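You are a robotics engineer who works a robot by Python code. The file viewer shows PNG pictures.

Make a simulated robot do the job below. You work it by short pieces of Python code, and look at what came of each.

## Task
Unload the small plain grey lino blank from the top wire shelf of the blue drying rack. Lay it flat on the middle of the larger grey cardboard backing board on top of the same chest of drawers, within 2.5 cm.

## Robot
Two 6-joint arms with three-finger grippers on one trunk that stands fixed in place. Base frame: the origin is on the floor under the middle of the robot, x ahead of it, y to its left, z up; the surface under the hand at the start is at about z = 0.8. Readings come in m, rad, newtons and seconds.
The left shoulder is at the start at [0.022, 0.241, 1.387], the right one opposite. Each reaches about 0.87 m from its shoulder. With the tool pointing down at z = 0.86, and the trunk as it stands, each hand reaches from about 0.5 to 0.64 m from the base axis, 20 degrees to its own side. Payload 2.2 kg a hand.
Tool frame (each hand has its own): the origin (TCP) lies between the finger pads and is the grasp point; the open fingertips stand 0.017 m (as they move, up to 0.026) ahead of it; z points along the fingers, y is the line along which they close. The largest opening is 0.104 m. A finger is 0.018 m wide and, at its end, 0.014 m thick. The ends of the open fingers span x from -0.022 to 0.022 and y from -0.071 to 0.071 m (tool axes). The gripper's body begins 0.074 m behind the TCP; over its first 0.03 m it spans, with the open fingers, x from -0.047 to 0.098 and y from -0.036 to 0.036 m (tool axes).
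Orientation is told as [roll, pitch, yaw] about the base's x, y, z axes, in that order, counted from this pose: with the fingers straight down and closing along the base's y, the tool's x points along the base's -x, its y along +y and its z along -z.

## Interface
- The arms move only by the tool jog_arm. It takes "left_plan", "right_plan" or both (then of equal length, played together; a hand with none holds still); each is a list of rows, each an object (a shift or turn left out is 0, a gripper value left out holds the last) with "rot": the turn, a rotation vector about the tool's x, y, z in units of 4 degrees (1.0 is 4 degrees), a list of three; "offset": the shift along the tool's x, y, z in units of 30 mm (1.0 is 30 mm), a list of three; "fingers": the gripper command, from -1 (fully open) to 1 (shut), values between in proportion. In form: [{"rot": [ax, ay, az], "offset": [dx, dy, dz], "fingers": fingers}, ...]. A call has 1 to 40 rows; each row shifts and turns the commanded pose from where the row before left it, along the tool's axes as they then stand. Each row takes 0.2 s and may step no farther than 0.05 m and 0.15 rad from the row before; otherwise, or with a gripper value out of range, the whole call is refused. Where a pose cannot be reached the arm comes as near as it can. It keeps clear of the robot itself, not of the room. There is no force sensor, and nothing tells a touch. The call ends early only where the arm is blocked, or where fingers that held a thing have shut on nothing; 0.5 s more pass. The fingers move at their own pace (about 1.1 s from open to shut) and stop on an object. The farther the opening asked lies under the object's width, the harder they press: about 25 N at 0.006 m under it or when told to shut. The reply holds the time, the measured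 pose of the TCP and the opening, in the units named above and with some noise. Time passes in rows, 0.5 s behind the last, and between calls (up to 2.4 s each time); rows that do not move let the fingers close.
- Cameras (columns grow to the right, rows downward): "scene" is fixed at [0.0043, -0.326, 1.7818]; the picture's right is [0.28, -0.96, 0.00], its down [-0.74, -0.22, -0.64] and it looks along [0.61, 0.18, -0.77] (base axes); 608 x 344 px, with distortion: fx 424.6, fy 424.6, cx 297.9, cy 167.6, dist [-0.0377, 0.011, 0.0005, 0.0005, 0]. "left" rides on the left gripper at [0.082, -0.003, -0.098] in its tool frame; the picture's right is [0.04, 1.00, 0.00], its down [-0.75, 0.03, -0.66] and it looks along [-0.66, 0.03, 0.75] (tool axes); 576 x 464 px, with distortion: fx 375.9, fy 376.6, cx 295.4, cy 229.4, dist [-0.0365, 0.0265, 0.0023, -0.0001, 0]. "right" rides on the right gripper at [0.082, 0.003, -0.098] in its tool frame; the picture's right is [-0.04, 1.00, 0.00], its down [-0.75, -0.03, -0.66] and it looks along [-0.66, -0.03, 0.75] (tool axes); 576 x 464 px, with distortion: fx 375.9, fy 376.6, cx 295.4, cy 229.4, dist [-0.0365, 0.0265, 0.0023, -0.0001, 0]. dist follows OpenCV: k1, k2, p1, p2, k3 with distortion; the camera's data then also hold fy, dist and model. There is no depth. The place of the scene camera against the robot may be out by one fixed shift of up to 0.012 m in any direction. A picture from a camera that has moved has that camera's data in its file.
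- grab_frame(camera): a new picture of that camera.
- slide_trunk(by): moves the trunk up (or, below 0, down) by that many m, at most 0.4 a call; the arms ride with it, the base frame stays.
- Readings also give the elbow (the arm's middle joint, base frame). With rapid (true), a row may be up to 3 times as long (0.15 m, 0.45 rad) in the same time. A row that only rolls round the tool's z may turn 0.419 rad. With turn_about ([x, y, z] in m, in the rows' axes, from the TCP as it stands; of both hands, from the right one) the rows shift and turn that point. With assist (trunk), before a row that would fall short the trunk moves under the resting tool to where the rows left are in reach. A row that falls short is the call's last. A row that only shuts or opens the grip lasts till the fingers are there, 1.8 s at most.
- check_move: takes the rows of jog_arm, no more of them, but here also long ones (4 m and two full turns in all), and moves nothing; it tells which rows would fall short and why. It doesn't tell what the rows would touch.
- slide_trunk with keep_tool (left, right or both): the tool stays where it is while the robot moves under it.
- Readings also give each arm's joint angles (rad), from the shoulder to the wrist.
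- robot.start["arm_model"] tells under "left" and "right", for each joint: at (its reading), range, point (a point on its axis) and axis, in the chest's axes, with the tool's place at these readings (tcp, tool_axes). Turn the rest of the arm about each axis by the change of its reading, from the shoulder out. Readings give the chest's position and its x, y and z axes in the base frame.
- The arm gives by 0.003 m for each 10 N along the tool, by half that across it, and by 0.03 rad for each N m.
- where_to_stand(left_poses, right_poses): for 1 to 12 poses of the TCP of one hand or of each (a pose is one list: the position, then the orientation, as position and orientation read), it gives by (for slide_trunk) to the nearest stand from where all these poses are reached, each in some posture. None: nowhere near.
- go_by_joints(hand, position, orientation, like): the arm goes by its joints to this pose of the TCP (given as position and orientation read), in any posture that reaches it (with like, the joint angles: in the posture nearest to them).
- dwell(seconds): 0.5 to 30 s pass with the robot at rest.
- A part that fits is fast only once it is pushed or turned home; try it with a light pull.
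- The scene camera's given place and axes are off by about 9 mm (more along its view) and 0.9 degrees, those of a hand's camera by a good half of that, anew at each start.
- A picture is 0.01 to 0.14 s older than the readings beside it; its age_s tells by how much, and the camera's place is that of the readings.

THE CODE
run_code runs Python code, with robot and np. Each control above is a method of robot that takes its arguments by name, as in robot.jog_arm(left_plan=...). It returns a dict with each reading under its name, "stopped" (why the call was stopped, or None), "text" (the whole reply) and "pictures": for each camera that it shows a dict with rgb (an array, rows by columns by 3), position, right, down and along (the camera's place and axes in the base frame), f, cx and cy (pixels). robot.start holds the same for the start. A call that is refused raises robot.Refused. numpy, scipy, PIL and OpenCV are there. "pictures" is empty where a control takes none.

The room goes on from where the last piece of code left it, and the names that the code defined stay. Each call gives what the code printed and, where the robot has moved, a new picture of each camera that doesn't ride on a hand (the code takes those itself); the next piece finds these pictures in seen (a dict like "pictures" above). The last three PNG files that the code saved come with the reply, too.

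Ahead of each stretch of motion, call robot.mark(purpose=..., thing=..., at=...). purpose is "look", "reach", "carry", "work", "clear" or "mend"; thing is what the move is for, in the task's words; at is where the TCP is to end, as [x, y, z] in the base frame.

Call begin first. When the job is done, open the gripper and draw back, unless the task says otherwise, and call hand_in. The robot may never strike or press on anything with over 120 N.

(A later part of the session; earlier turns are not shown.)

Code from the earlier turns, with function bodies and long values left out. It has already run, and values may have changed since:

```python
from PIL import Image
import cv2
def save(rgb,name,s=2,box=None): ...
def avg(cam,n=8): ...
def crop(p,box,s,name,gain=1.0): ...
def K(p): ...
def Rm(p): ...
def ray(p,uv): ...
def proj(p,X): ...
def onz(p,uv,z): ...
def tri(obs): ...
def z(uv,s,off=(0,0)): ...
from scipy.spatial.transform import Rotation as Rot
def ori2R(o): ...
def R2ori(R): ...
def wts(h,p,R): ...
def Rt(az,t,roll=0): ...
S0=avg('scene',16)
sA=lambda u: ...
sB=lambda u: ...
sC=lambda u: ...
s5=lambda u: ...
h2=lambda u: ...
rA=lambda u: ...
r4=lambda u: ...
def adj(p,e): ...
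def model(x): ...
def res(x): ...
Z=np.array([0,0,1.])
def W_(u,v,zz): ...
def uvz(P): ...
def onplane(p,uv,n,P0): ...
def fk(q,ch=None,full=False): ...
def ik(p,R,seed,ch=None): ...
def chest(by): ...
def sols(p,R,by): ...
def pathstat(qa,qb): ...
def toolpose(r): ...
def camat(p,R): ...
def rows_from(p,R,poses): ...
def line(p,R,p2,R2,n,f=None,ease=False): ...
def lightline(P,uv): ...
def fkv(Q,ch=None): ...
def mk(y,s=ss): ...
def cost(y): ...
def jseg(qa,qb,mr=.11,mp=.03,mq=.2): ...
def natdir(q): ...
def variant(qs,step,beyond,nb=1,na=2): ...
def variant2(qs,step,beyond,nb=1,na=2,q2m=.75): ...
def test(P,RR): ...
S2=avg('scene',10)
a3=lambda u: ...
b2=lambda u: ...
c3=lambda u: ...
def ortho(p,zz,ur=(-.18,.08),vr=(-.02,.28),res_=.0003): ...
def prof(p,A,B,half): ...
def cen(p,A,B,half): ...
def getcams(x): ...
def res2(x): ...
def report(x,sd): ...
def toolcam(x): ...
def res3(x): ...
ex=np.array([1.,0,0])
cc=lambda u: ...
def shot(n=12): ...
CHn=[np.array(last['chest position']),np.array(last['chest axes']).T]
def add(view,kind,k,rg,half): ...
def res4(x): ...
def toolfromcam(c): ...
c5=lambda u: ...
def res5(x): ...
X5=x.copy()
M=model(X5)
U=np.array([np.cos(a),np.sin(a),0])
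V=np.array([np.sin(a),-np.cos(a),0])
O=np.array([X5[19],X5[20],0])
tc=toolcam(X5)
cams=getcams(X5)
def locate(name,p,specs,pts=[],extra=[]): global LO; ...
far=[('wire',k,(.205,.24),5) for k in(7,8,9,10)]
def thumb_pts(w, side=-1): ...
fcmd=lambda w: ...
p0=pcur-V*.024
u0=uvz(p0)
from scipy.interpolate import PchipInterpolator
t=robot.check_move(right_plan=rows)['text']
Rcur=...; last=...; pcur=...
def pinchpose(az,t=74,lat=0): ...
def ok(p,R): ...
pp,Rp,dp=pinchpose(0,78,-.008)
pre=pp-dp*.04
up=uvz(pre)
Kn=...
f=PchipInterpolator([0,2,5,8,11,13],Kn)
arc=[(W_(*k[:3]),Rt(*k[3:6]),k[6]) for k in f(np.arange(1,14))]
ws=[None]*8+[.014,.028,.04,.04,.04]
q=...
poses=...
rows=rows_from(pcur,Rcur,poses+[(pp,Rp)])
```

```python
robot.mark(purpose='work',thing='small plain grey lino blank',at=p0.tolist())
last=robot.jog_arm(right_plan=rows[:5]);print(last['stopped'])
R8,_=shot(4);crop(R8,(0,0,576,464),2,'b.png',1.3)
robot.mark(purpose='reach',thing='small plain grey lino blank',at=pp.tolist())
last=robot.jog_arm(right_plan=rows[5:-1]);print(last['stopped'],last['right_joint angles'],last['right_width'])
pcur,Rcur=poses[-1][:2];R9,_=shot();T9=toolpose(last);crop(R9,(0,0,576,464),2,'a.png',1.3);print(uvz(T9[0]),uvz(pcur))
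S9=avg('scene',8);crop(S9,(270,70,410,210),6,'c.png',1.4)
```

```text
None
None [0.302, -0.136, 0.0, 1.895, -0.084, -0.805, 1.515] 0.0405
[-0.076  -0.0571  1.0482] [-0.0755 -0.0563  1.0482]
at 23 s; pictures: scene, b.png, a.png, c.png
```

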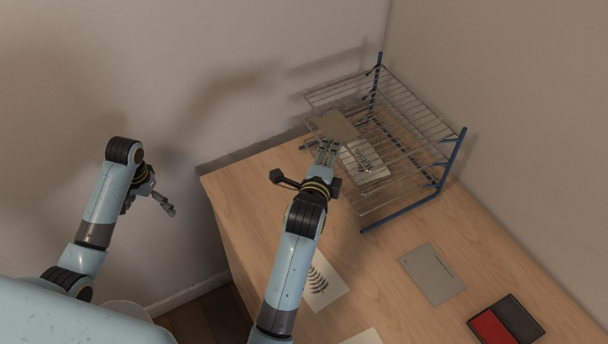

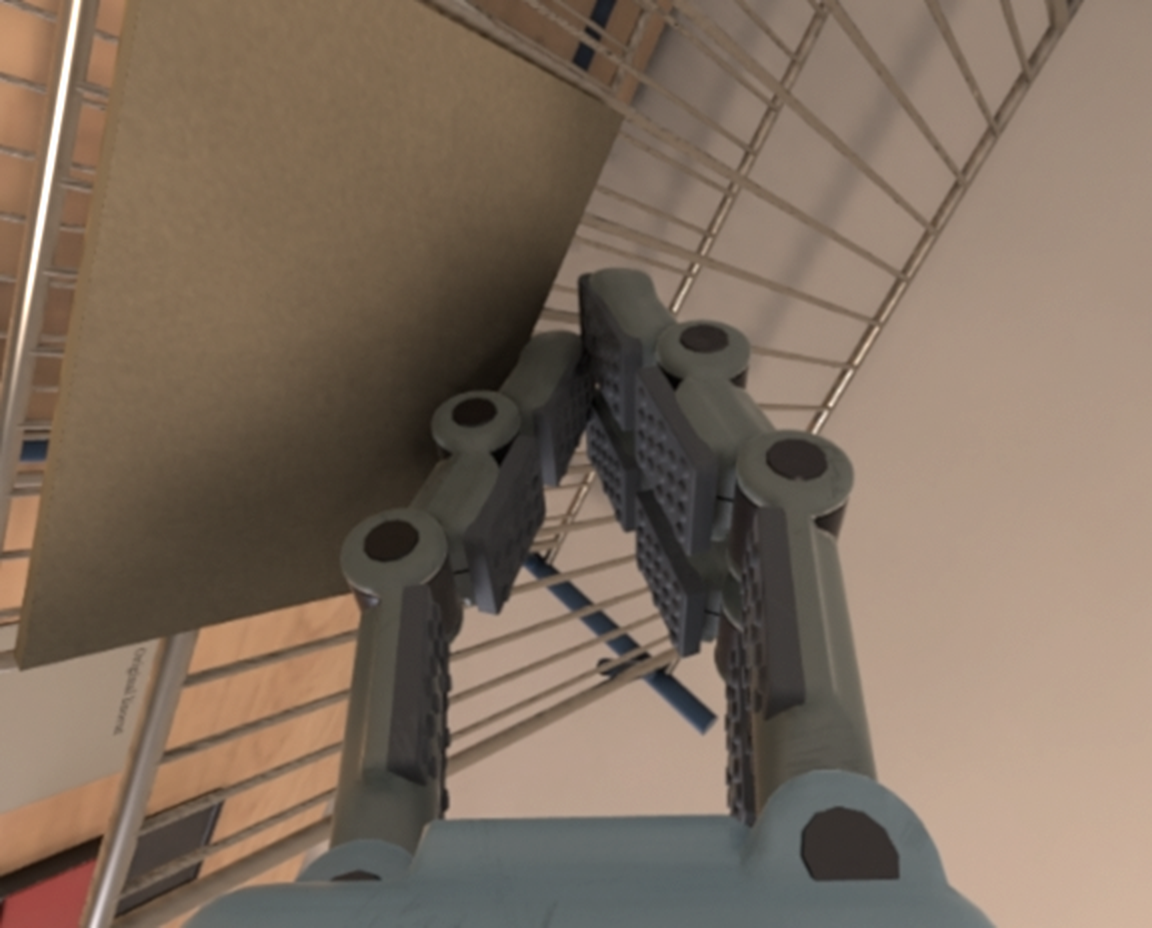

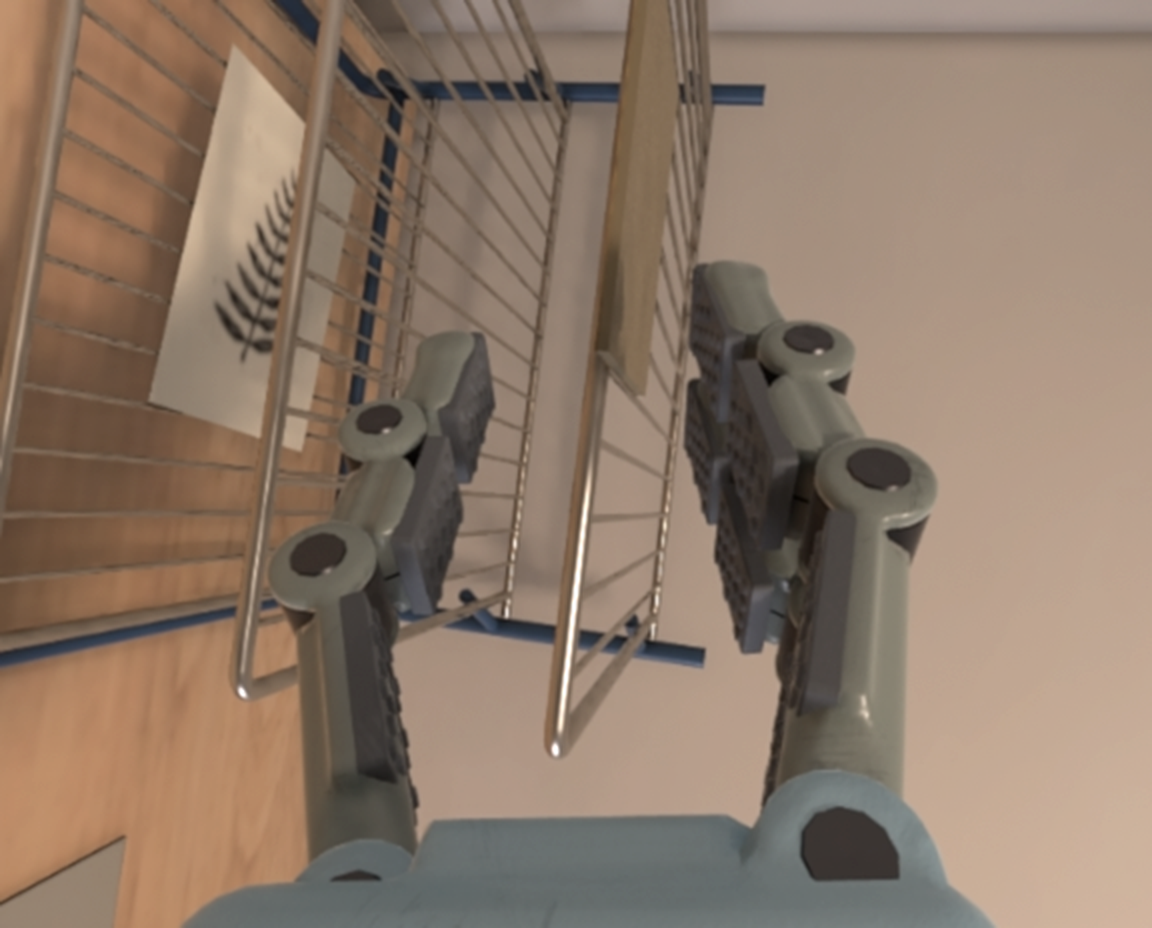

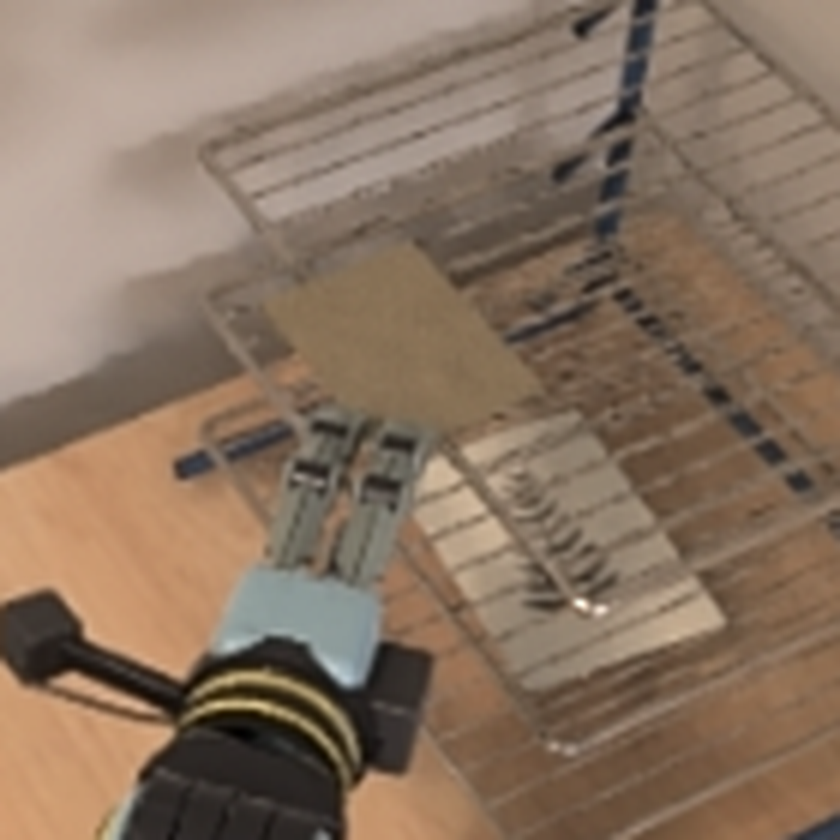

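```python
crop(R9,(280,150,340,210),12,'a.png',1.6)
pt9,Rt9=locate('R9',R9,[],[(M['postR'],h2((704,658))),(M['postL'],h2((764,95))),(M['topFR'],h2((556,752))),(M['midFR'],h2((243,694)))],extra=[('R9','front',0,h2((585,500))),('R9','front',0,h2((567,650)))])
print(uvz(T9[0]))
c9=cams['R9'];print(proj(c9,[W_(-.0528,-.0275,1.045),W_(-.0528,-.0275,1.0417),W_(-.0521,.0465,1.045)])*2+1)
for uv in[(609,355),(596,349),(634,150),(617,150)]:print(uvz(onplane(c9,h2(uv),V,W_(0,-.0275,0))))
Sc=cams['S0']
for uv in[(262,305),(412,242),(545,388)]:print(uvz(onz(Sc,z(uv,6,(270,70)),1.0455)))
pt8,Rt8=locate('R8',R8,far+[('wire',k,(.01,.035),7) for k in(2,3)]+[('wire',8,(.12,.15),6),('side',0,(.02,.045),9)],[(M['postR'],h2((711,723)))],extra=[('R8','front',0,h2((165,690))),('R8','front',0,h2((115,860)))])
for uv in [(628,112),(22,670),(340,596),(540,318),(142,2)]:print(uvz(onz(cams['R8'],h2(uv),1.045)))
```

```text
R9 e [-0.0004 -0.0003 -0.0033  0.0013  0.0004 -0.0002] res [ 0.2 -0.6  0.2 -0.2 -0.  -0.  -0.5  0.2 -0.2 -0.2 -0.2 -0.1 -1.6  0.3
  0.1 -0.1] tcp [-0.0758 -0.0602  1.0497]
[-0.076  -0.0571  1.0482]
[[607.3177 353.5985]
 [592.9193 352.4357]
 [644.2098 399.2183]]
[-0.0531 -0.0275  1.0454]
[-0.052  -0.0275  1.0423]
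[-0.0055 -0.0275  1.0457]
[-0.0056 -0.0275  1.0417]
[ 0.0455 -0.0285  1.0455]
[0.0481 0.046  1.0455]
[-0.0503  0.0476  1.0455]
R8 e [ 0.0002 -0.0003 -0.0007 -0.0013  0.0001  0.0011] res [ 0.2 -0.1  0.1  0.4  0.5 -0.  -0.3 -0.3  0.1 -0.4 -1.2  0.9  0.1 -0.1
 -0.3 -0.3  0.   0.3] tcp [-0.0044  0.0466  1.0681]
[0.0481 0.0477 1.045 ]
[-0.0536 -0.0259  1.045 ]
[-0.0531  0.0259  1.045 ]
[0.0091 0.0483 1.045 ]
[ 0.0345 -0.027   1.045 ]
at 23 s; pictures: a.png
```

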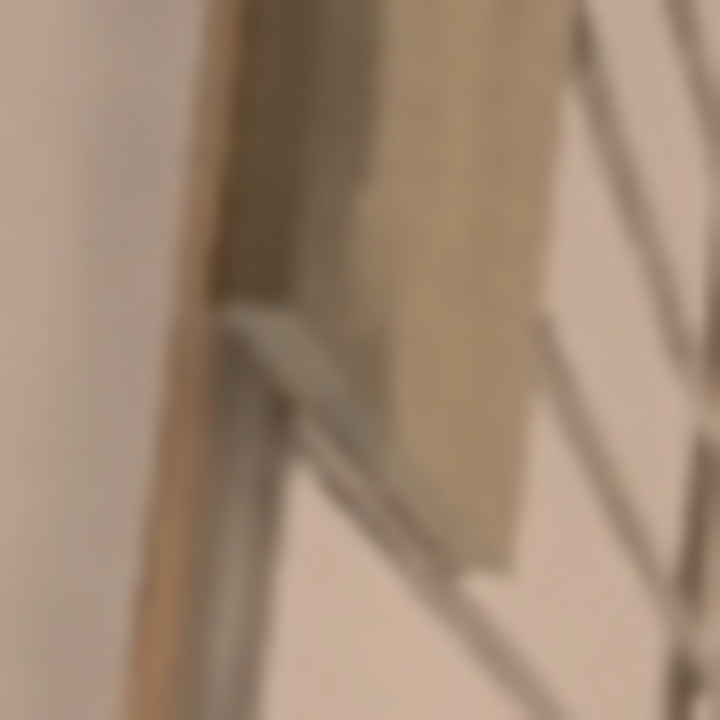

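```python
pp2=pp+V*.0008-Z*.0005
robot.mark(purpose='reach',thing='small plain grey lino blank',at=pp2.tolist())
last=robot.jog_arm(right_plan=rows_from(pcur,Rcur,line(pcur,Rcur,pp2,Rp,5,ease=True)));print(last['stopped'],last['right_joint angles'],last['right_width'])
pcur,Rcur=pp2,Rp;R10,_=shot();T10=toolpose(last);crop(R10,(0,0,576,464),2,'a.png',1.3);print(uvz(T10[0]),uvz(pcur))
S10=avg('scene',8);crop(S10,(270,70,410,210),6,'c.png',1.4)
```

```text
None [0.414, -0.119, 0.0, 1.733, -0.094, -0.756, 1.546] 0.0405
[-0.0444 -0.0292  1.0477] [-0.0472 -0.0273  1.0477]
at 25 s; pictures: scene, a.png, c.png
```

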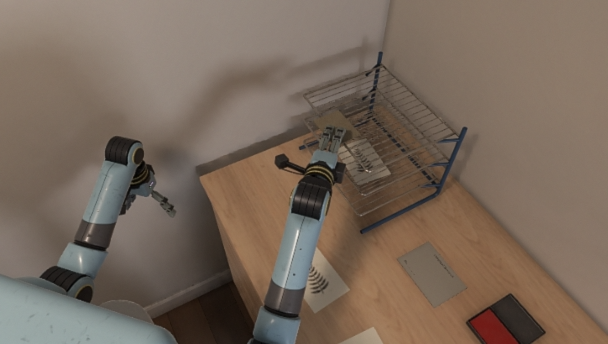

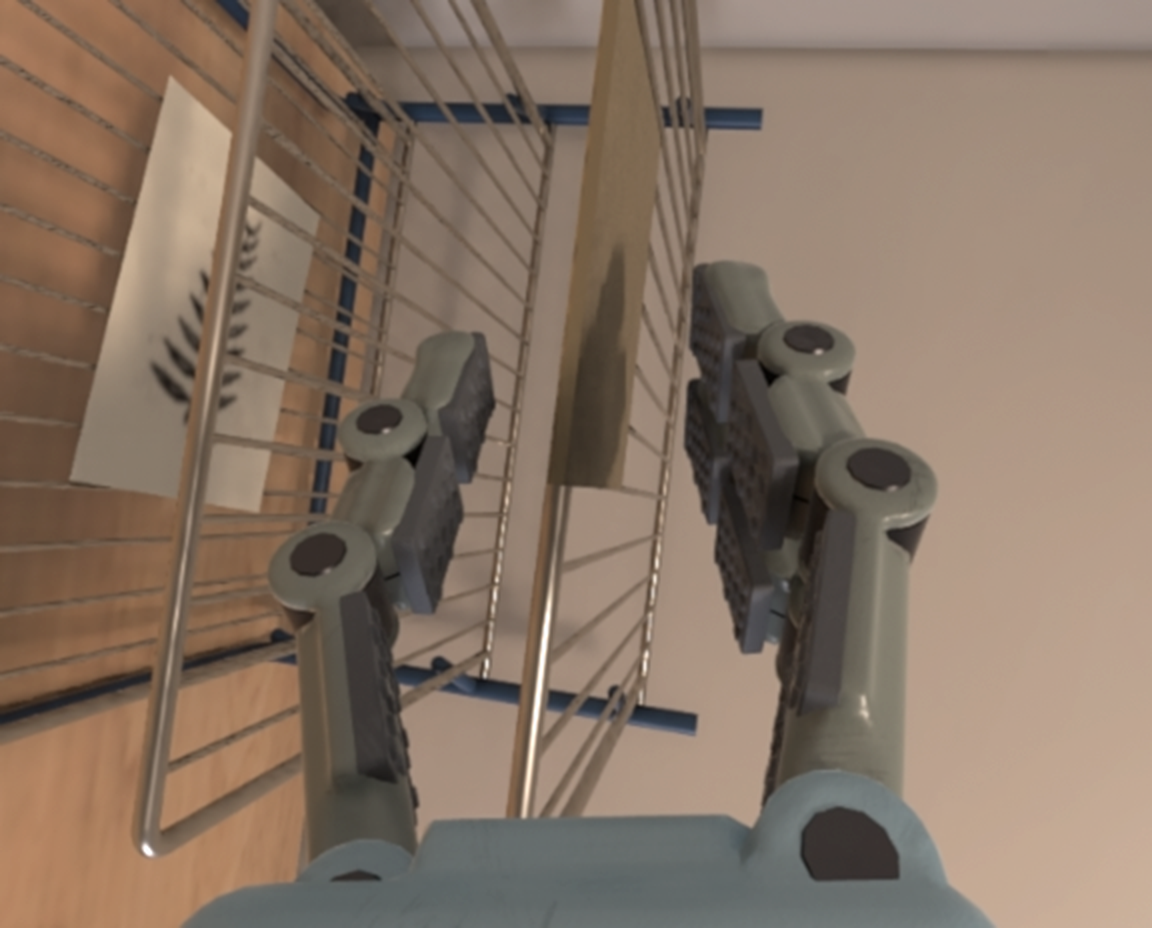

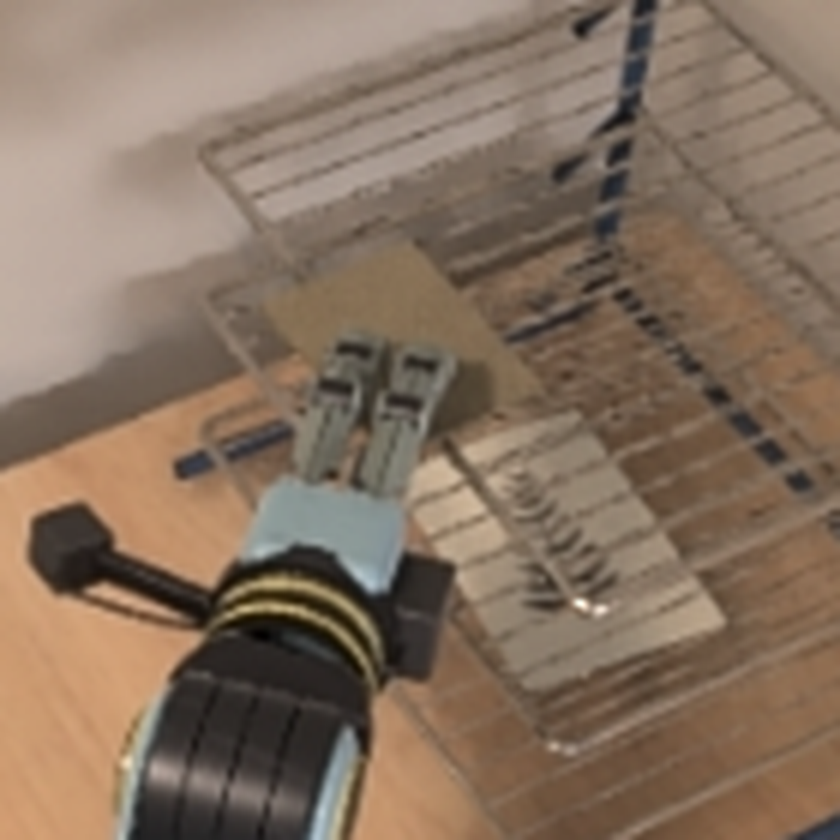

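```python
pt10,Rt10=locate('R10',R10,[],[(M['postR'],h2((696,725))),(M['postL'],h2((762,119))),(M['midFR'],h2((147,853)))],extra=[('R10','front',0,h2((553,550))),('R10','front',0,h2((524,780)))])
c=cams['R10']
print('corner',uvz(onplane(c,h2((564,484)),V,W_(0,-.0262,0))),uvz(onplane(c,h2((548,483)),V,W_(0,-.0262,0))))
for n,q_ in[('thumb tip',[0,0,.020]),('thumb -x front',[-.009,-.006,.0245]),('thumb +x',[.009,0,.02]),('F+',[.013,0,.02]),('F-',[-.013,0,.02])]:print(n,uvz(pt10+Rt10@np.array(q_)),uvz(T10[0]+T10[1]@np.array(q_)))
print('closed tip',uvz(pt10+Rt10@onplane(tc,cc((548,300)),ex,ex*.009)),'mid',onplane(tc,h2((484,335)),ex,ex*.009),onplane(tc,h2((694,268)),ex,ex*.022))
```

```text
R10 e [ 0.0008 -0.0014 -0.0021 -0.0001 -0.0021 -0.0004] res [ 0.6 -1.4 -0.3  0.1  0.1  0.  -0.4 -0.2  0.4 -0.7 -1.  -0.  -0.5 -0.1] tcp [-0.0444 -0.031   1.05  ]
corner [-0.0519 -0.0262  1.0451] [-0.052  -0.0262  1.0421]
thumb tip [-0.0306 -0.0172  1.0456] [-0.0305 -0.0155  1.0434]
thumb -x front [-0.0347 -0.0087  1.0388] [-0.0346 -0.0069  1.0366]
thumb +x [-0.0242 -0.0236  1.0457] [-0.0242 -0.0218  1.0435]
F+ [-0.0214 -0.0264  1.0457] [-0.0213 -0.0247  1.0435]
F- [-0.0397 -0.008   1.0456] [-0.0397 -0.0062  1.0434]
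closed tip [-0.0242 -0.0236  1.0448] mid [ 0.009  -0.0201  0.0234] [0.022  0.02   0.0225]
at 25 s; pictures: none, as the robot has not moved
```

```python
p1=pcur+V*.0025-U*.0012
rows=rows_from(pcur,Rcur,[(p1,Rcur,fcmd(.022)),(p1,Rcur,1),(p1,Rcur,1)])
for r_ in rows[1:]: r_.pop('offset');r_.pop('rot')
last=robot.jog_arm(right_plan=rows[:2]);print(last['stopped'],last['right_joint angles'],last['right_width'])
pcur=p1;R11,_=shot();T11=toolpose(last);crop(R11,(0,0,576,464),2,'a.png',1.3);print(uvz(T11[0]),uvz(pcur))
S11=avg('scene',8);crop(S11,(270,70,410,210),6,'c.png',1.4)
```

```text
None [0.414, -0.11, 0.0, 1.731, -0.089, -0.754, 1.543] 0.0045
[-0.0468 -0.0261  1.0475] [-0.0484 -0.0248  1.0477]
at 26 s; pictures: scene, a.png, c.png
```

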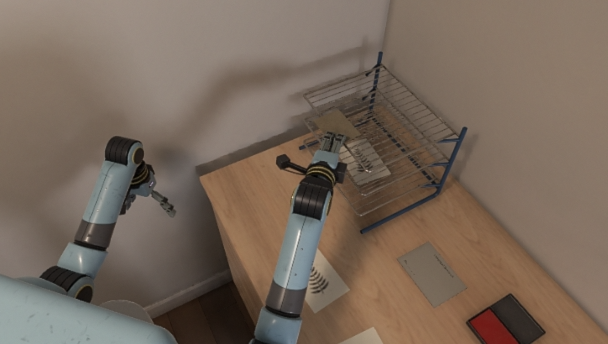

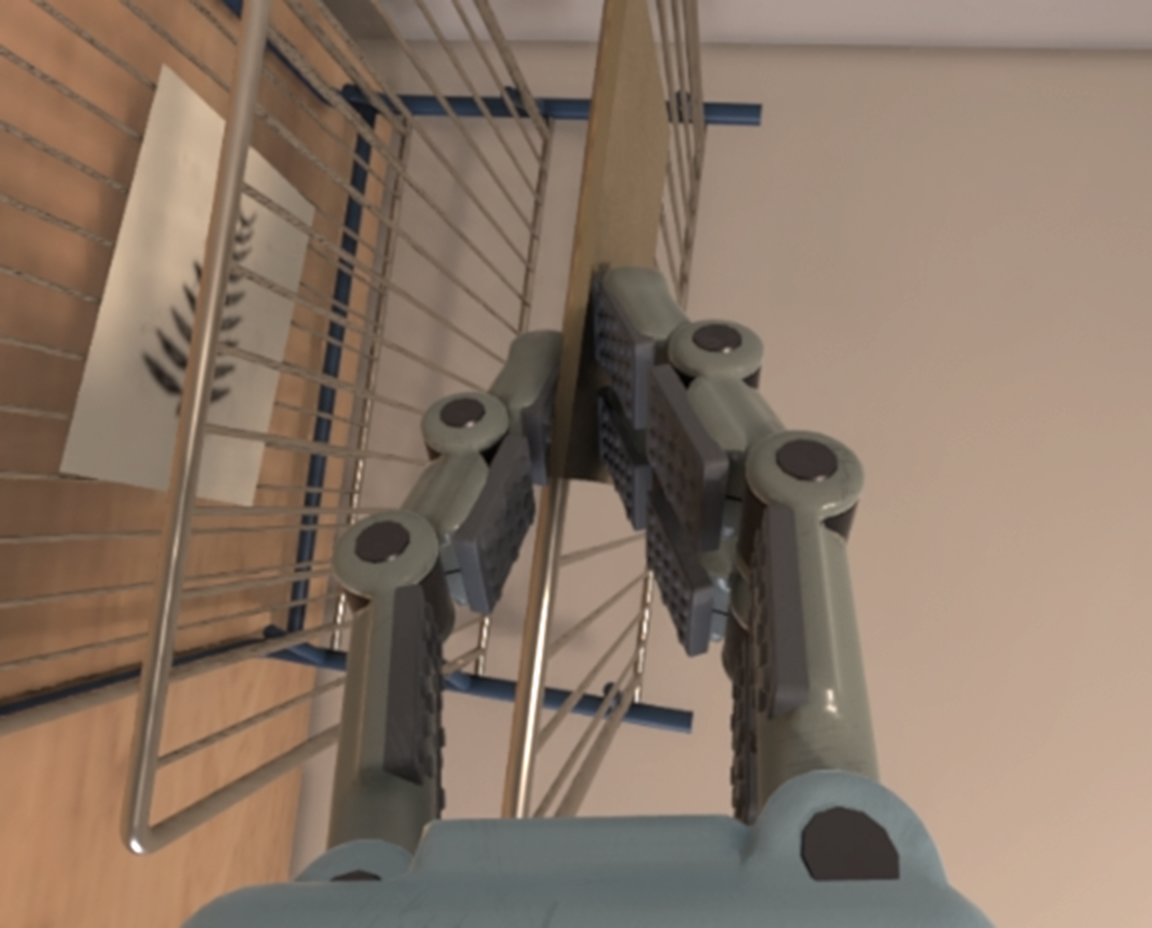

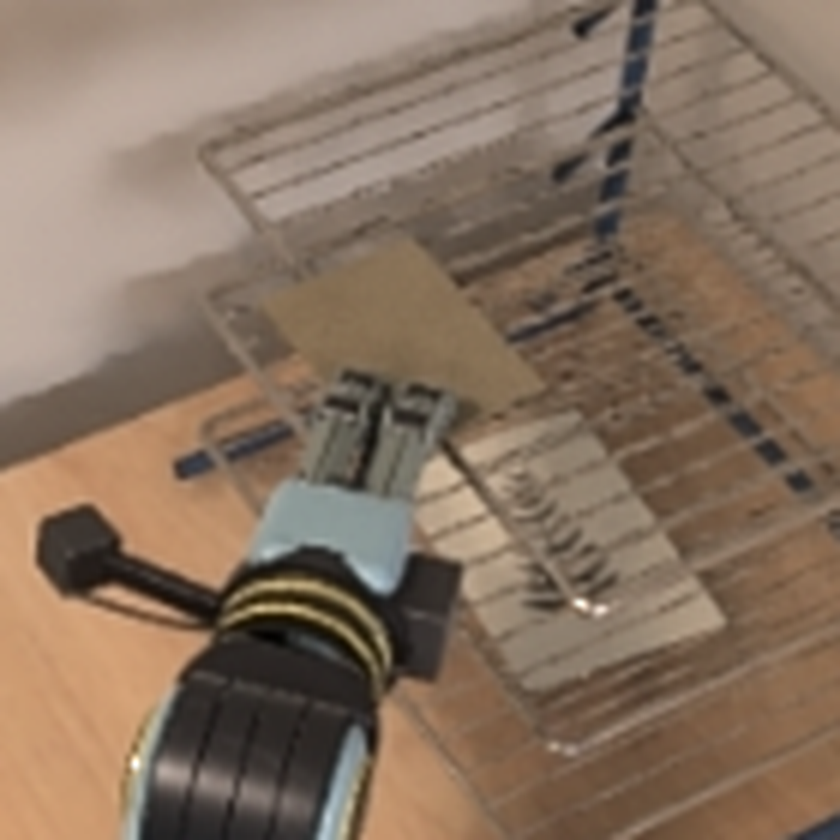

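```python
pt11,Rt11=locate('R11',R11,[],[(M['postR'],h2((692,722))),(M['postL'],h2((761,114))),(M['midFR'],h2((137,850)))],extra=[('R11','front',0,h2((549,550))),('R11','front',0,h2((520,780)))])
pg=(pt11+T11[0])/2;pg[2]=pt11[2];Rg=Rot.from_matrix([Rt11,T11[1],Rcur]).mean().as_matrix()
Bw=np.array([W_(-.0525,-.0262,1.042),W_(.0468,-.027,1.042),W_(.0475,.0472,1.042),W_(-.0518,.048,1.042)]) # FR FL BL BR, underside
Bw[:,2]+=(Bw-(pg+Rg[:,2]*.02))[:,0]*np.tan(np.radians(1.5))
Bt=(Bw-pg)@Rg;print(Bt)
cams.update({k:v for k,v in getcams(X5).items()});cams['S2']=cams['S0']
crop(S2,(390,235,475,315),10,'a.png',1.4)
bo={'b1':[('S0',sC((73,145))),('R0',h2((690,275))),('R3',h2((13,715)))],'b2':[('S0',sC((296,436))),('R0',h2((536,137))),('R3',h2((26,911)))],'b3':[('S0',sC((494,317))),('R0',h2((442,246))),('R3',h2((194,811))),('R2',h2((105,722)))],'b4':[('R0',h2((594,364))),('R2',h2((102,560))),('R9',h2((125,836)))]}
BD=[]
for k,o in bo.items():
    X,e=tri([(cams[c],uv) for c,uv in o]);BD.append(X);print(k,uvz(X),np.round(e,4))
BD=np.array(BD);print(BD.mean(0),uvz(BD.mean(0)))
print('ink',[uvz(onz(cams['R0'],h2(uv),.815)) for uv in[(414,122),(305,270),(161,172)]])
```

```text
R11 e [ 0.0002 -0.0013 -0.0025 -0.0014 -0.0021  0.0009] res [ 0.2 -0.5 -0.1  0.3 -0.1 -0.  -0.4 -0.3  0.1 -0.6 -1.2 -0.4 -0.5  0.2] tcp [-0.0458 -0.0287  1.05  ]
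[[-0.0052 -0.0092 -0.0017]
 [ 0.0654  0.0074  0.0662]
 [ 0.0134  0.0198  0.1176]
 [-0.0573  0.0032  0.0498]]
b1 [-0.2774  0.0374  0.8019] [0.0009 0.0009 0.0003]
b2 [-0.4232  0.0378  0.8029] [0.0006 0.0005 0.0001]
b3 [-0.4236  0.1408  0.8033] [0.0003 0.0007 0.0007 0.0005]
b4 [-0.2764  0.1403  0.8031] [0.0008 0.0005 0.0012]
[ 0.545  -0.5018  0.8028] [-0.3502  0.0891  0.8028]
ink [array([-0.4869,  0.0781,  0.815 ]), array([-0.4868,  0.2148,  0.815 ]), array([-0.5908,  0.2151,  0.815 ])]
at 26 s; pictures: a.png
```

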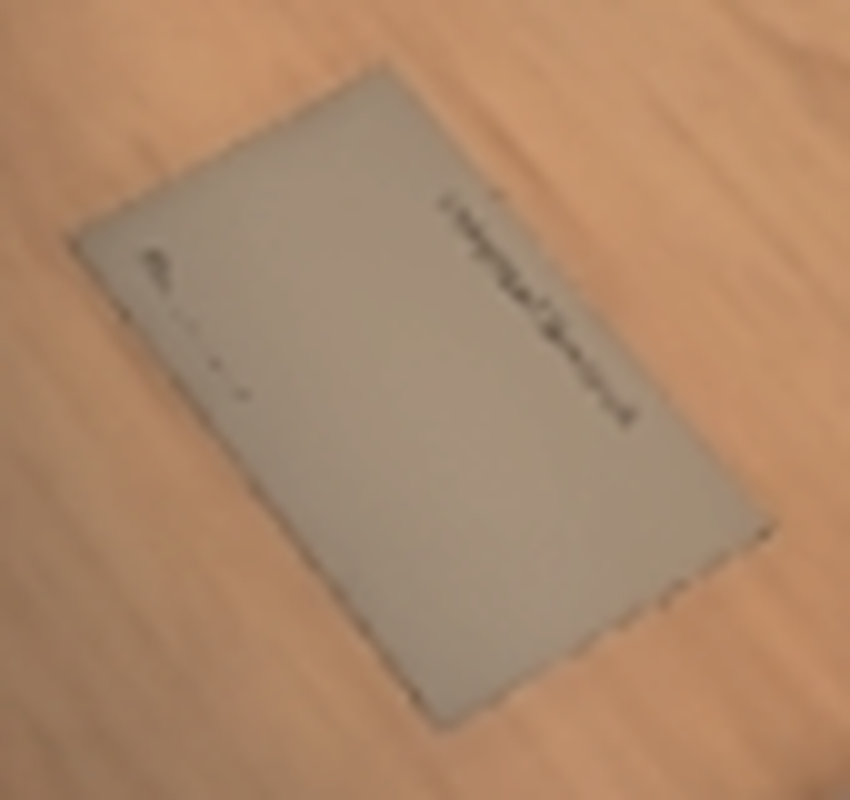

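```python
def placepose(Bt,uc,vc,zb,th):
    th=np.radians(th);vf=vc+.037;c_,s_=.074*np.cos(th),.074*np.sin(th)
    G=np.array([W_(uc-.0497,vf-c_,zb+s_),W_(uc+.0497,vf-c_,zb+s_),W_(uc+.0497,vf,zb),W_(uc-.0497,vf,zb)])
    R=Rot.align_vectors(G-G.mean(0),Bt-Bt.mean(0))[0].as_matrix();return G.mean(0)-R@Bt.mean(0),R
pl,Rl=placepose(Bt,-.349,.090,.803,26);print(pl,uvz(pl),Rl)
hov=pl+Z*.028;a0=uvz(pcur);a1=uvz(hov)
Kn=np.array([[*a0,0],[a0[0]-.003,a0[1]-.007,a0[2]+.018,0],[-.10,-.045,1.088,.08],[-.22,-.04,1.082,.3],[-.325,-.012,1.02,.6],[-.38,.03,.925,.9],[*a1,1]])
f=PchipInterpolator([0,2,5,9,13,17,22],Kn);rv=Rot.from_matrix(Rl@Rcur.T).as_rotvec()
car=[(W_(*k[:3]),Rot.from_rotvec(rv*k[3]).as_matrix()@Rcur) for k in f(np.arange(1,23))]
HB=np.array([[x_,y_,z_] for x_ in(-.07,-.047,0,.05,.105) for y_ in(-.036,.036) for z_ in(-.074,-.16) if not(x_==-.07 and z_==-.074)])
edge=np.vstack([np.linspace(Bt[i-1],Bt[i],6) for i in range(4)])
q=np.array(last['right_joint angles'])
def rackd(P):
    T=uvz(P);lo=np.array([-.153,-.003,.8]);hi=np.array([.153,.265,1.0415]);return np.linalg.norm(np.maximum(0,np.maximum(lo-T,T-hi)),axis=1).min()
pv=pcur
for p,R in car:
    q,e=ik(p,R,q,CHn);H=p+np.vstack([thumb_pts(.005),HB])@R.T;B=p+edge@R.T
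    print(uvz(p),np.round(q,2),round(e,4),'step %.3f hand %.3f blank %.3f zmin %.3f %.3f'%(np.linalg.norm(p-pv),rackd(H),rackd(B),H[:,2].min(),B[:,2].min()),np.round(fk(q,CHn,True)[2][3],2));pv=p
rows=rows_from(pcur,Rcur,car+[(pl,Rl)]);print(robot.check_move(right_plan=rows)['text'])
```

```text
[ 0.4969 -0.5133  0.8436] [-0.3923  0.0632  0.8436] [[ 0.0576  0.5247  0.8493]
 [ 0.9502 -0.2898  0.1146]
 [ 0.3062  0.8005 -0.5153]]
[-0.0492 -0.0281  1.057 ] [ 0.42 -0.11  0.    1.75 -0.09 -0.78  1.54] 0.0 step 0.010 hand 0.003 blank 0.007 zmin 1.028 1.048 [ 0.18 -0.2   0.96]
[-0.0514 -0.0318  1.0657] [ 0.42 -0.12  0.    1.78 -0.09 -0.81  1.54] 0.0 step 0.010 hand 0.009 blank 0.016 zmin 1.037 1.057 [ 0.18 -0.2   0.96]
[-0.0605 -0.0369  1.0751] [ 0.41 -0.11  0.    1.84 -0.08 -0.85  1.53] 0.0 step 0.014 hand 0.019 blank 0.026 zmin 1.047 1.066 [ 0.18 -0.2   0.96]
[-0.0788 -0.0424  1.084 ] [ 0.39 -0.09  0.    1.91 -0.06 -0.92  1.55] 0.0 step 0.021 hand 0.029 blank 0.034 zmin 1.056 1.075 [ 0.18 -0.21  0.95]
[-0.1   -0.045  1.088] [ 0.36 -0.04  0.    1.98 -0.02 -0.98  1.57] 0.0 step 0.022 hand 0.034 blank 0.036 zmin 1.060 1.078 [ 0.17 -0.23  0.95]
[-0.1252 -0.0446  1.0876] [ 0.33  0.04  0.    2.05  0.03 -1.02  1.63] 0.0 step 0.025 hand 0.033 blank 0.035 zmin 1.060 1.076 [ 0.16 -0.25  0.94]
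[-0.1564 -0.0436  1.0864] [ 0.28  0.16  0.    2.12  0.11 -1.06  1.71] 0.0 step 0.031 hand 0.032 blank 0.032 zmin 1.058 1.073 [ 0.14 -0.3   0.94]
[-0.1894 -0.042   1.0845] [ 0.22  0.32  0.    2.18  0.19 -1.07  1.84] 0.0 step 0.033 hand 0.041 blank 0.028 zmin 1.057 1.069 [ 0.12 -0.35  0.95]
[-0.22  -0.04   1.082] [ 0.16  0.5   0.    2.23  0.26 -1.05  1.99] 0.0 step 0.031 hand 0.059 blank 0.024 zmin 1.054 1.064 [ 0.1  -0.4   0.97]
[-0.2488 -0.036   1.0743] [ 0.07  0.7   0.    2.25  0.32 -0.98  2.17] 0.0 step 0.030 hand 0.080 blank 0.014 zmin 1.046 1.054 [ 0.07 -0.46  1.  ]
[-0.2775 -0.0291  1.059 ] [-0.05  0.92  0.    2.25  0.33 -0.84  2.39] 0.0 step 0.033 hand 0.104 blank 0.031 zmin 1.031 1.036 [ 0.04 -0.51  1.05]
[-0.3037 -0.0207  1.0397] [-0.2   1.14  0.    2.22  0.26 -0.68  2.67] 0.0 step 0.034 hand 0.129 blank 0.057 zmin 1.012 1.014 [ 0.02 -0.55  1.12]
[-0.325 -0.012  1.02 ] [-0.34  1.33  0.    2.17  0.09 -0.56  3.  ] 0.0006 step 0.030 hand 0.150 blank 0.079 zmin 0.993 0.992 [ 0.03 -0.57  1.17]
[-0.3429 -0.0023  0.9974] [-0.38  1.32  0.    2.1   0.11 -0.48  3.  ] 0.0062 step 0.030 hand 0.168 blank 0.097 zmin 0.970 0.967 [ 0.02 -0.57  1.17]
[-0.3594  0.0091  0.9706] [-0.42  1.31  0.    2.02  0.12 -0.38  3.  ] 0.0057 step 0.033 hand 0.184 blank 0.113 zmin 0.944 0.937 [ 0.02 -0.57  1.17]
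[-0.3724  0.0204  0.9447] [-0.45  1.3   0.    1.94  0.14 -0.29  2.99] 0.0 step 0.031 hand 0.197 blank 0.126 zmin 0.918 0.909 [ 0.01 -0.57  1.17]
[-0.38   0.03   0.925] [-0.39  1.2   0.    1.87  0.47 -0.26  2.6 ] 0.0 step 0.023 hand 0.205 blank 0.134 zmin 0.898 0.887 [ 0.   -0.56  1.14]
[-0.384   0.038   0.9104] [-0.35  1.13  0.    1.81  0.72 -0.27  2.29] 0.0 step 0.017 hand 0.206 blank 0.138 zmin 0.884 0.872 [ 0.   -0.55  1.11]
[-0.3874  0.0454  0.8971] [-0.3   1.08  0.    1.75  0.92 -0.28  2.04] 0.0 step 0.016 hand 0.208 blank 0.141 zmin 0.870 0.858 [ 0.   -0.54  1.1 ]
[-0.3901  0.0522  0.8857] [-0.27  1.03  0.    1.69  1.06 -0.3   1.86] 0.0 step 0.014 hand 0.209 blank 0.144 zmin 0.859 0.846 [ 0.   -0.54  1.08]
[-0.3917  0.0582  0.8769] [-0.24  1.    0.    1.65  1.16 -0.32  1.73] 0.0 step 0.011 hand 0.210 blank 0.146 zmin 0.850 0.836 [ 0.01 -0.53  1.07]
[-0.3923  0.0632  0.8716] [-0.21  0.97  0.    1.62  1.21 -0.33  1.65] 0.0 step 0.007 hand 0.210 blank 0.146 zmin 0.844 0.831 [ 0.01 -0.52  1.07]
right hand would fall short: row 14, 15 (row 14: joint 6 at its end (1 is at the shoulder); short by 0.028 m and 0.035 rad; another posture of the arm reaches the last pose; with assist the robot looks for a place from which the rows are in reach)
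at 26 s; pictures: scene
```

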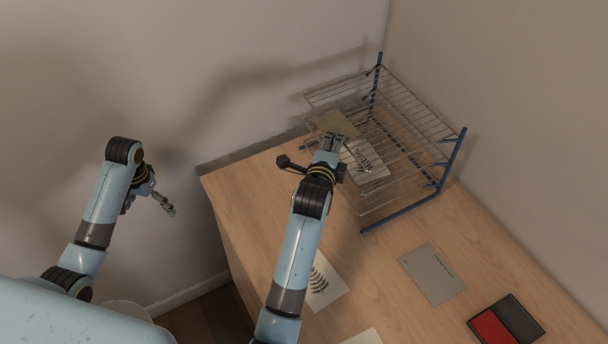

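```python
Kn=np.array([[*a0,0],[a0[0]-.003,a0[1]-.006,a0[2]+.02,0],[-.095,-.022,1.096,.1],[-.205,.025,1.096,.4],[-.295,.054,1.035,.7],[-.355,.063,.93,.93],[*a1,1]])
f=PchipInterpolator([0,2,5,9,13,17,21],Kn)
car=[(W_(*k[:3]),Rot.from_rotvec(rv*k[3]).as_matrix()@Rcur) for k in f(np.arange(1,22))]
q=np.array(last['right_joint angles']);pv=pcur
for p,R in car+[(pl,Rl)]:
    q,e=ik(p,R,q,CHn);H=p+np.vstack([thumb_pts(.005),HB])@R.T;B=p+edge@R.T
    print(uvz(p),np.round(q,2),round(e,4),'step %.3f hand %.3f blank %.3f zmin %.3f %.3f'%(np.linalg.norm(p-pv),rackd(H),rackd(B),H[:,2].min(),B[:,2].min()),np.round(fk(q,CHn,True)[2][3],2));pv=p
rows=rows_from(pcur,Rcur,car+[(pl,Rl)]);print(robot.check_move(right_plan=rows)['text'])
print(uvz(pl+HB@Rl.T)[:6])
```

```text
[-0.0493 -0.0291  1.0578] [ 0.42 -0.11  0.    1.76 -0.09 -0.78  1.54] 0.0 step 0.011 hand 0.005 blank 0.008 zmin 1.029 1.049 [ 0.18 -0.2   0.96]
[-0.0514 -0.0308  1.0677] [ 0.42 -0.11  0.    1.78 -0.09 -0.81  1.54] 0.0 step 0.010 hand 0.010 blank 0.018 zmin 1.039 1.059 [ 0.19 -0.2   0.96]
[-0.0597 -0.0295  1.0793] [ 0.43 -0.1   0.    1.82 -0.07 -0.86  1.54] 0.0 step 0.014 hand 0.019 blank 0.030 zmin 1.051 1.071 [ 0.19 -0.21  0.96]
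[-0.0759 -0.0263  1.0908] [ 0.43 -0.05  0.    1.87 -0.03 -0.93  1.57] 0.0 step 0.020 hand 0.029 blank 0.040 zmin 1.063 1.082 [ 0.19 -0.22  0.96]
[-0.095 -0.022  1.096] [ 0.42  0.01  0.    1.92  0.02 -0.99  1.6 ] 0.0 step 0.020 hand 0.032 blank 0.044 zmin 1.068 1.085 [ 0.19 -0.25  0.96]
[-0.1181 -0.0138  1.096 ] [ 0.41  0.11  0.    1.96  0.09 -1.02  1.66] 0.0 step 0.025 hand 0.028 blank 0.042 zmin 1.068 1.083 [ 0.18 -0.28  0.96]
[-0.147  -0.0007  1.096 ] [ 0.39  0.24  0.    1.99  0.19 -1.06  1.74] 0.0 step 0.032 hand 0.027 blank 0.039 zmin 1.068 1.080 [ 0.17 -0.32  0.96]
[-0.1774  0.0135  1.096 ] [ 0.37  0.39  0.    2.    0.3  -1.06  1.84] 0.0 step 0.034 hand 0.034 blank 0.037 zmin 1.068 1.078 [ 0.16 -0.37  0.97]
[-0.205  0.025  1.096] [ 0.34  0.54  0.    2.01  0.4  -1.05  1.93] 0.0 step 0.030 hand 0.046 blank 0.034 zmin 1.068 1.075 [ 0.15 -0.42  0.99]
[-0.2296  0.0339  1.0901] [ 0.29  0.67  0.    2.01  0.49 -1.    2.01] 0.0 step 0.027 hand 0.062 blank 0.026 zmin 1.062 1.066 [ 0.13 -0.45  1.01]
[-0.2534  0.0423  1.0751] [ 0.22  0.79  0.    2.    0.57 -0.91  2.08] 0.0 step 0.029 hand 0.080 blank 0.011 zmin 1.048 1.049 [ 0.1  -0.48  1.03]
[-0.2755  0.0492  1.0554] [ 0.14  0.89  0.    1.97  0.64 -0.81  2.13] 0.0 step 0.030 hand 0.100 blank 0.029 zmin 1.028 1.026 [ 0.08 -0.51  1.05]
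[-0.295  0.054  1.035] [ 0.06  0.97  0.    1.94  0.69 -0.72  2.17] 0.0 step 0.029 hand 0.120 blank 0.049 zmin 1.008 1.004 [ 0.06 -0.52  1.07]
[-0.3123  0.0573  1.0113] [-0.01  1.02  0.    1.91  0.73 -0.63  2.18] 0.0 step 0.030 hand 0.137 blank 0.066 zmin 0.984 0.978 [ 0.05 -0.53  1.08]
[-0.3282  0.0602  0.9822] [-0.07  1.04  0.    1.86  0.78 -0.55  2.15] 0.0 step 0.033 hand 0.152 blank 0.082 zmin 0.955 0.947 [ 0.04 -0.54  1.08]
[-0.3425  0.0622  0.9533] [-0.11  1.03  0.    1.8   0.85 -0.49  2.07] 0.0 step 0.032 hand 0.161 blank 0.096 zmin 0.927 0.916 [ 0.03 -0.53  1.08]
[-0.355  0.063  0.93 ] [-0.14  1.01  0.    1.75  0.92 -0.44  1.99] 0.0 step 0.026 hand 0.173 blank 0.109 zmin 0.903 0.892 [ 0.03 -0.53  1.08]
[-0.3661  0.0631  0.912 ] [-0.17  1.    0.    1.72  0.99 -0.4   1.91] 0.0 step 0.021 hand 0.184 blank 0.120 zmin 0.885 0.873 [ 0.02 -0.53  1.07]
[-0.3762  0.0632  0.8958] [-0.19  0.99  0.    1.68  1.07 -0.37  1.82] 0.0 step 0.019 hand 0.194 blank 0.130 zmin 0.869 0.856 [ 0.02 -0.53  1.07]
[-0.385   0.0632  0.8821] [-0.2   0.98  0.    1.64  1.15 -0.35  1.73] 0.0 step 0.016 hand 0.203 blank 0.139 zmin 0.855 0.842 [ 0.01 -0.53  1.07]
[-0.3923  0.0632  0.8716] [-0.21  0.97  0.    1.62  1.21 -0.33  1.65] 0.0 step 0.013 hand 0.210 blank 0.146 zmin 0.844 0.831 [ 0.01 -0.52  1.07]
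[-0.3923  0.0632  0.8436] [-0.17  0.89  0.    1.54  1.3  -0.35  1.47] 0.0 step 0.028 hand 0.210 blank 0.146 zmin 0.816 0.803 [ 0.01 -0.51  1.04]
every row is in reach
[[-0.5573  0.0038  0.8758]
 [-0.5453  0.0452  0.9334]
 [-0.4823  0.0338  0.8385]
 [-0.541  -0.0108  0.8828]
 [-0.4703  0.0753  0.8961]
 [-0.529   0.0307  0.9404]]
at 26 s; pictures: scene
```

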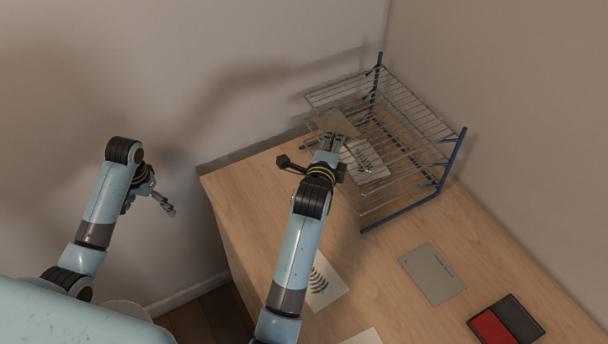

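```python
def ortho2(p,zz,ur,vr,res_):
    uu,vv=np.meshgrid(np.arange(*ur,res_),np.arange(*vr,res_));X=(O+uu[...,None]*U+vv[...,None]*V+zz*Z).reshape(-1,3)
    m=proj(p,X);m[(X-p['position'])@p['along']<.05]=-10;m=m.reshape(*uu.shape,2).astype(np.float32)
    return cv2.remap(p['rgb'],m[...,0],m[...,1],cv2.INTER_CUBIC)
ims=[]
pts_=fk(q,CHn,True)[2]
for c in('S0','R0'):
    im=np.clip((ortho2(cams[c],.802,(-.9,.3),(-.36,.38),.0015).astype(float)-50)*1.9,0,255).astype(np.uint8)
    e_,w_=[tuple(((uvz(P_)[:2]-[-.9,-.36])/.0015).astype(int).tolist()) for P_ in(pts_[3],pts_[5])];cv2.line(im,e_,w_,(0,255,0),2);ims.append(im)
Image.fromarray(np.vstack(ims)).save('a.png');print(pts_[3],pts_[5])
```

```text
[ 0.013  -0.5067  1.0427] [ 0.3168 -0.5376  0.9529]
at 26 s; pictures: a.png
```

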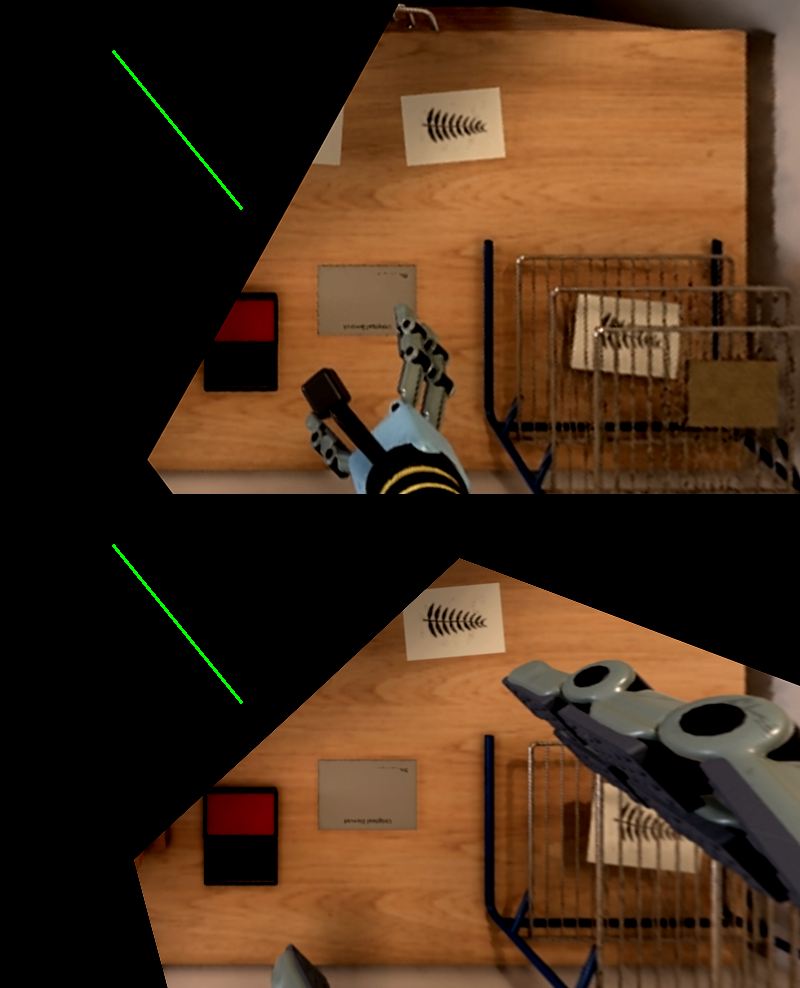

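```python
from scipy.ndimage import gaussian_filter
SS=avg('scene',30)
ims=[]
for src in(S0['rgb'],S2['rgb']):
    c=dict(cams['S0']);c['rgb']=src
    im=ortho2(c,.802,(-.7,.3),(-.33,.36),.0015).astype(float);m=(im.sum(-1)>30)
    g=gaussian_filter(im.mean(-1),1.5);ims.append(np.clip((g-95)*4.5,0,255))
    for u_ in(-.47,-.44,-.36,-.2):
        i=int((u_+.7)/.0015);print(u_,np.round(g[::14,i-5:i+5].mean(1)).astype(int).tolist())
Image.fromarray(np.vstack(ims).astype(np.uint8)).save('a.png')
```

```text
-0.47 [0, 0, 0, 0, 0, 0, 0, 0, 0, 0, 0, 0, 0, 15, 85, 97, 99, 100, 103, 102, 96, 91, 92, 93, 96, 96, 95, 99, 97, 105, 102, 98, 85]
-0.44 [0, 0, 0, 0, 0, 0, 0, 0, 0, 0, 2, 58, 93, 94, 98, 99, 102, 104, 108, 107, 104, 99, 100, 100, 102, 101, 65, 76, 98, 101, 95, 91, 79]
-0.36 [0, 0, 0, 1, 49, 84, 87, 84, 83, 81, 88, 96, 95, 95, 105, 108, 110, 108, 105, 105, 104, 102, 90, 103, 104, 104, 104, 95, 91, 29, 30, 98, 107]
-0.2 [54, 77, 82, 83, 84, 106, 124, 112, 95, 137, 123, 111, 113, 114, 115, 112, 108, 101, 104, 106, 106, 102, 100, 98, 98, 100, 100, 99, 100, 99, 92, 92, 90]
-0.47 [0, 0, 0, 0, 0, 0, 0, 0, 0, 0, 0, 0, 0, 13, 76, 87, 91, 94, 97, 98, 95, 92, 93, 94, 96, 97, 96, 100, 99, 107, 104, 101, 88]
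-0.44 [0, 0, 0, 0, 0, 0, 0, 0, 0, 0, 2, 55, 86, 84, 85, 88, 92, 95, 101, 103, 102, 99, 100, 101, 102, 101, 100, 99, 102, 108, 104, 99, 86]
-0.36 [0, 0, 0, 1, 48, 83, 86, 83, 82, 79, 84, 87, 82, 80, 85, 90, 94, 96, 97, 101, 103, 102, 91, 104, 105, 105, 107, 101, 102, 105, 103, 98, 86]
-0.2 [102, 90, 87, 106, 82, 104, 123, 111, 92, 124, 105, 86, 82, 80, 79, 77, 75, 74, 82, 90, 96, 98, 99, 98, 98, 101, 101, 100, 100, 99, 93, 92, 82]
at 26 s; pictures: a.png
```

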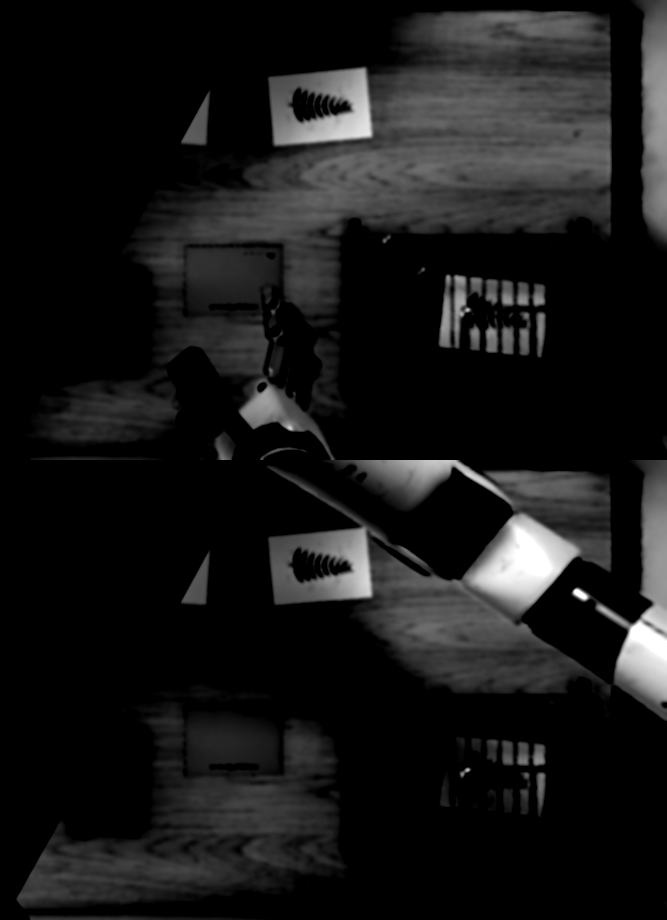

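```python
Kn=np.array([[*a0,0],[a0[0]-.003,a0[1]-.006,a0[2]+.02,0],[-.095,-.022,1.10,.1],[-.205,.022,1.105,.4],[-.30,.054,1.05,.7],[-.358,.064,.94,.93],[*a1,1]])
f=PchipInterpolator([0,2,5,9,13,17,21],Kn)
car=[(W_(*k[:3]),Rot.from_rotvec(rv*k[3]).as_matrix()@Rcur) for k in f(np.arange(1,22))]
rows=rows_from(pcur,Rcur,car+[(pl,Rl)]);t=robot.check_move(right_plan=rows)['text'];print(t)
if t.startswith('every'):
    robot.mark(purpose='carry',thing='small plain grey lino blank',at=pl.tolist())
    last=robot.jog_arm(right_plan=rows[:3]);print(last['stopped'],last['right_width'])
    pcur,Rcur=car[2];R12,_=shot(6);T12=toolpose(last);crop(R12,(0,0,576,464),2,'a.png',1.3)
    S12=avg('scene',8);crop(S12,(270,60,410,200),6,'c.png',1.4)
```

```text
every row is in reach
None 0.0045
at 27 s; pictures: scene, a.png, c.png
```

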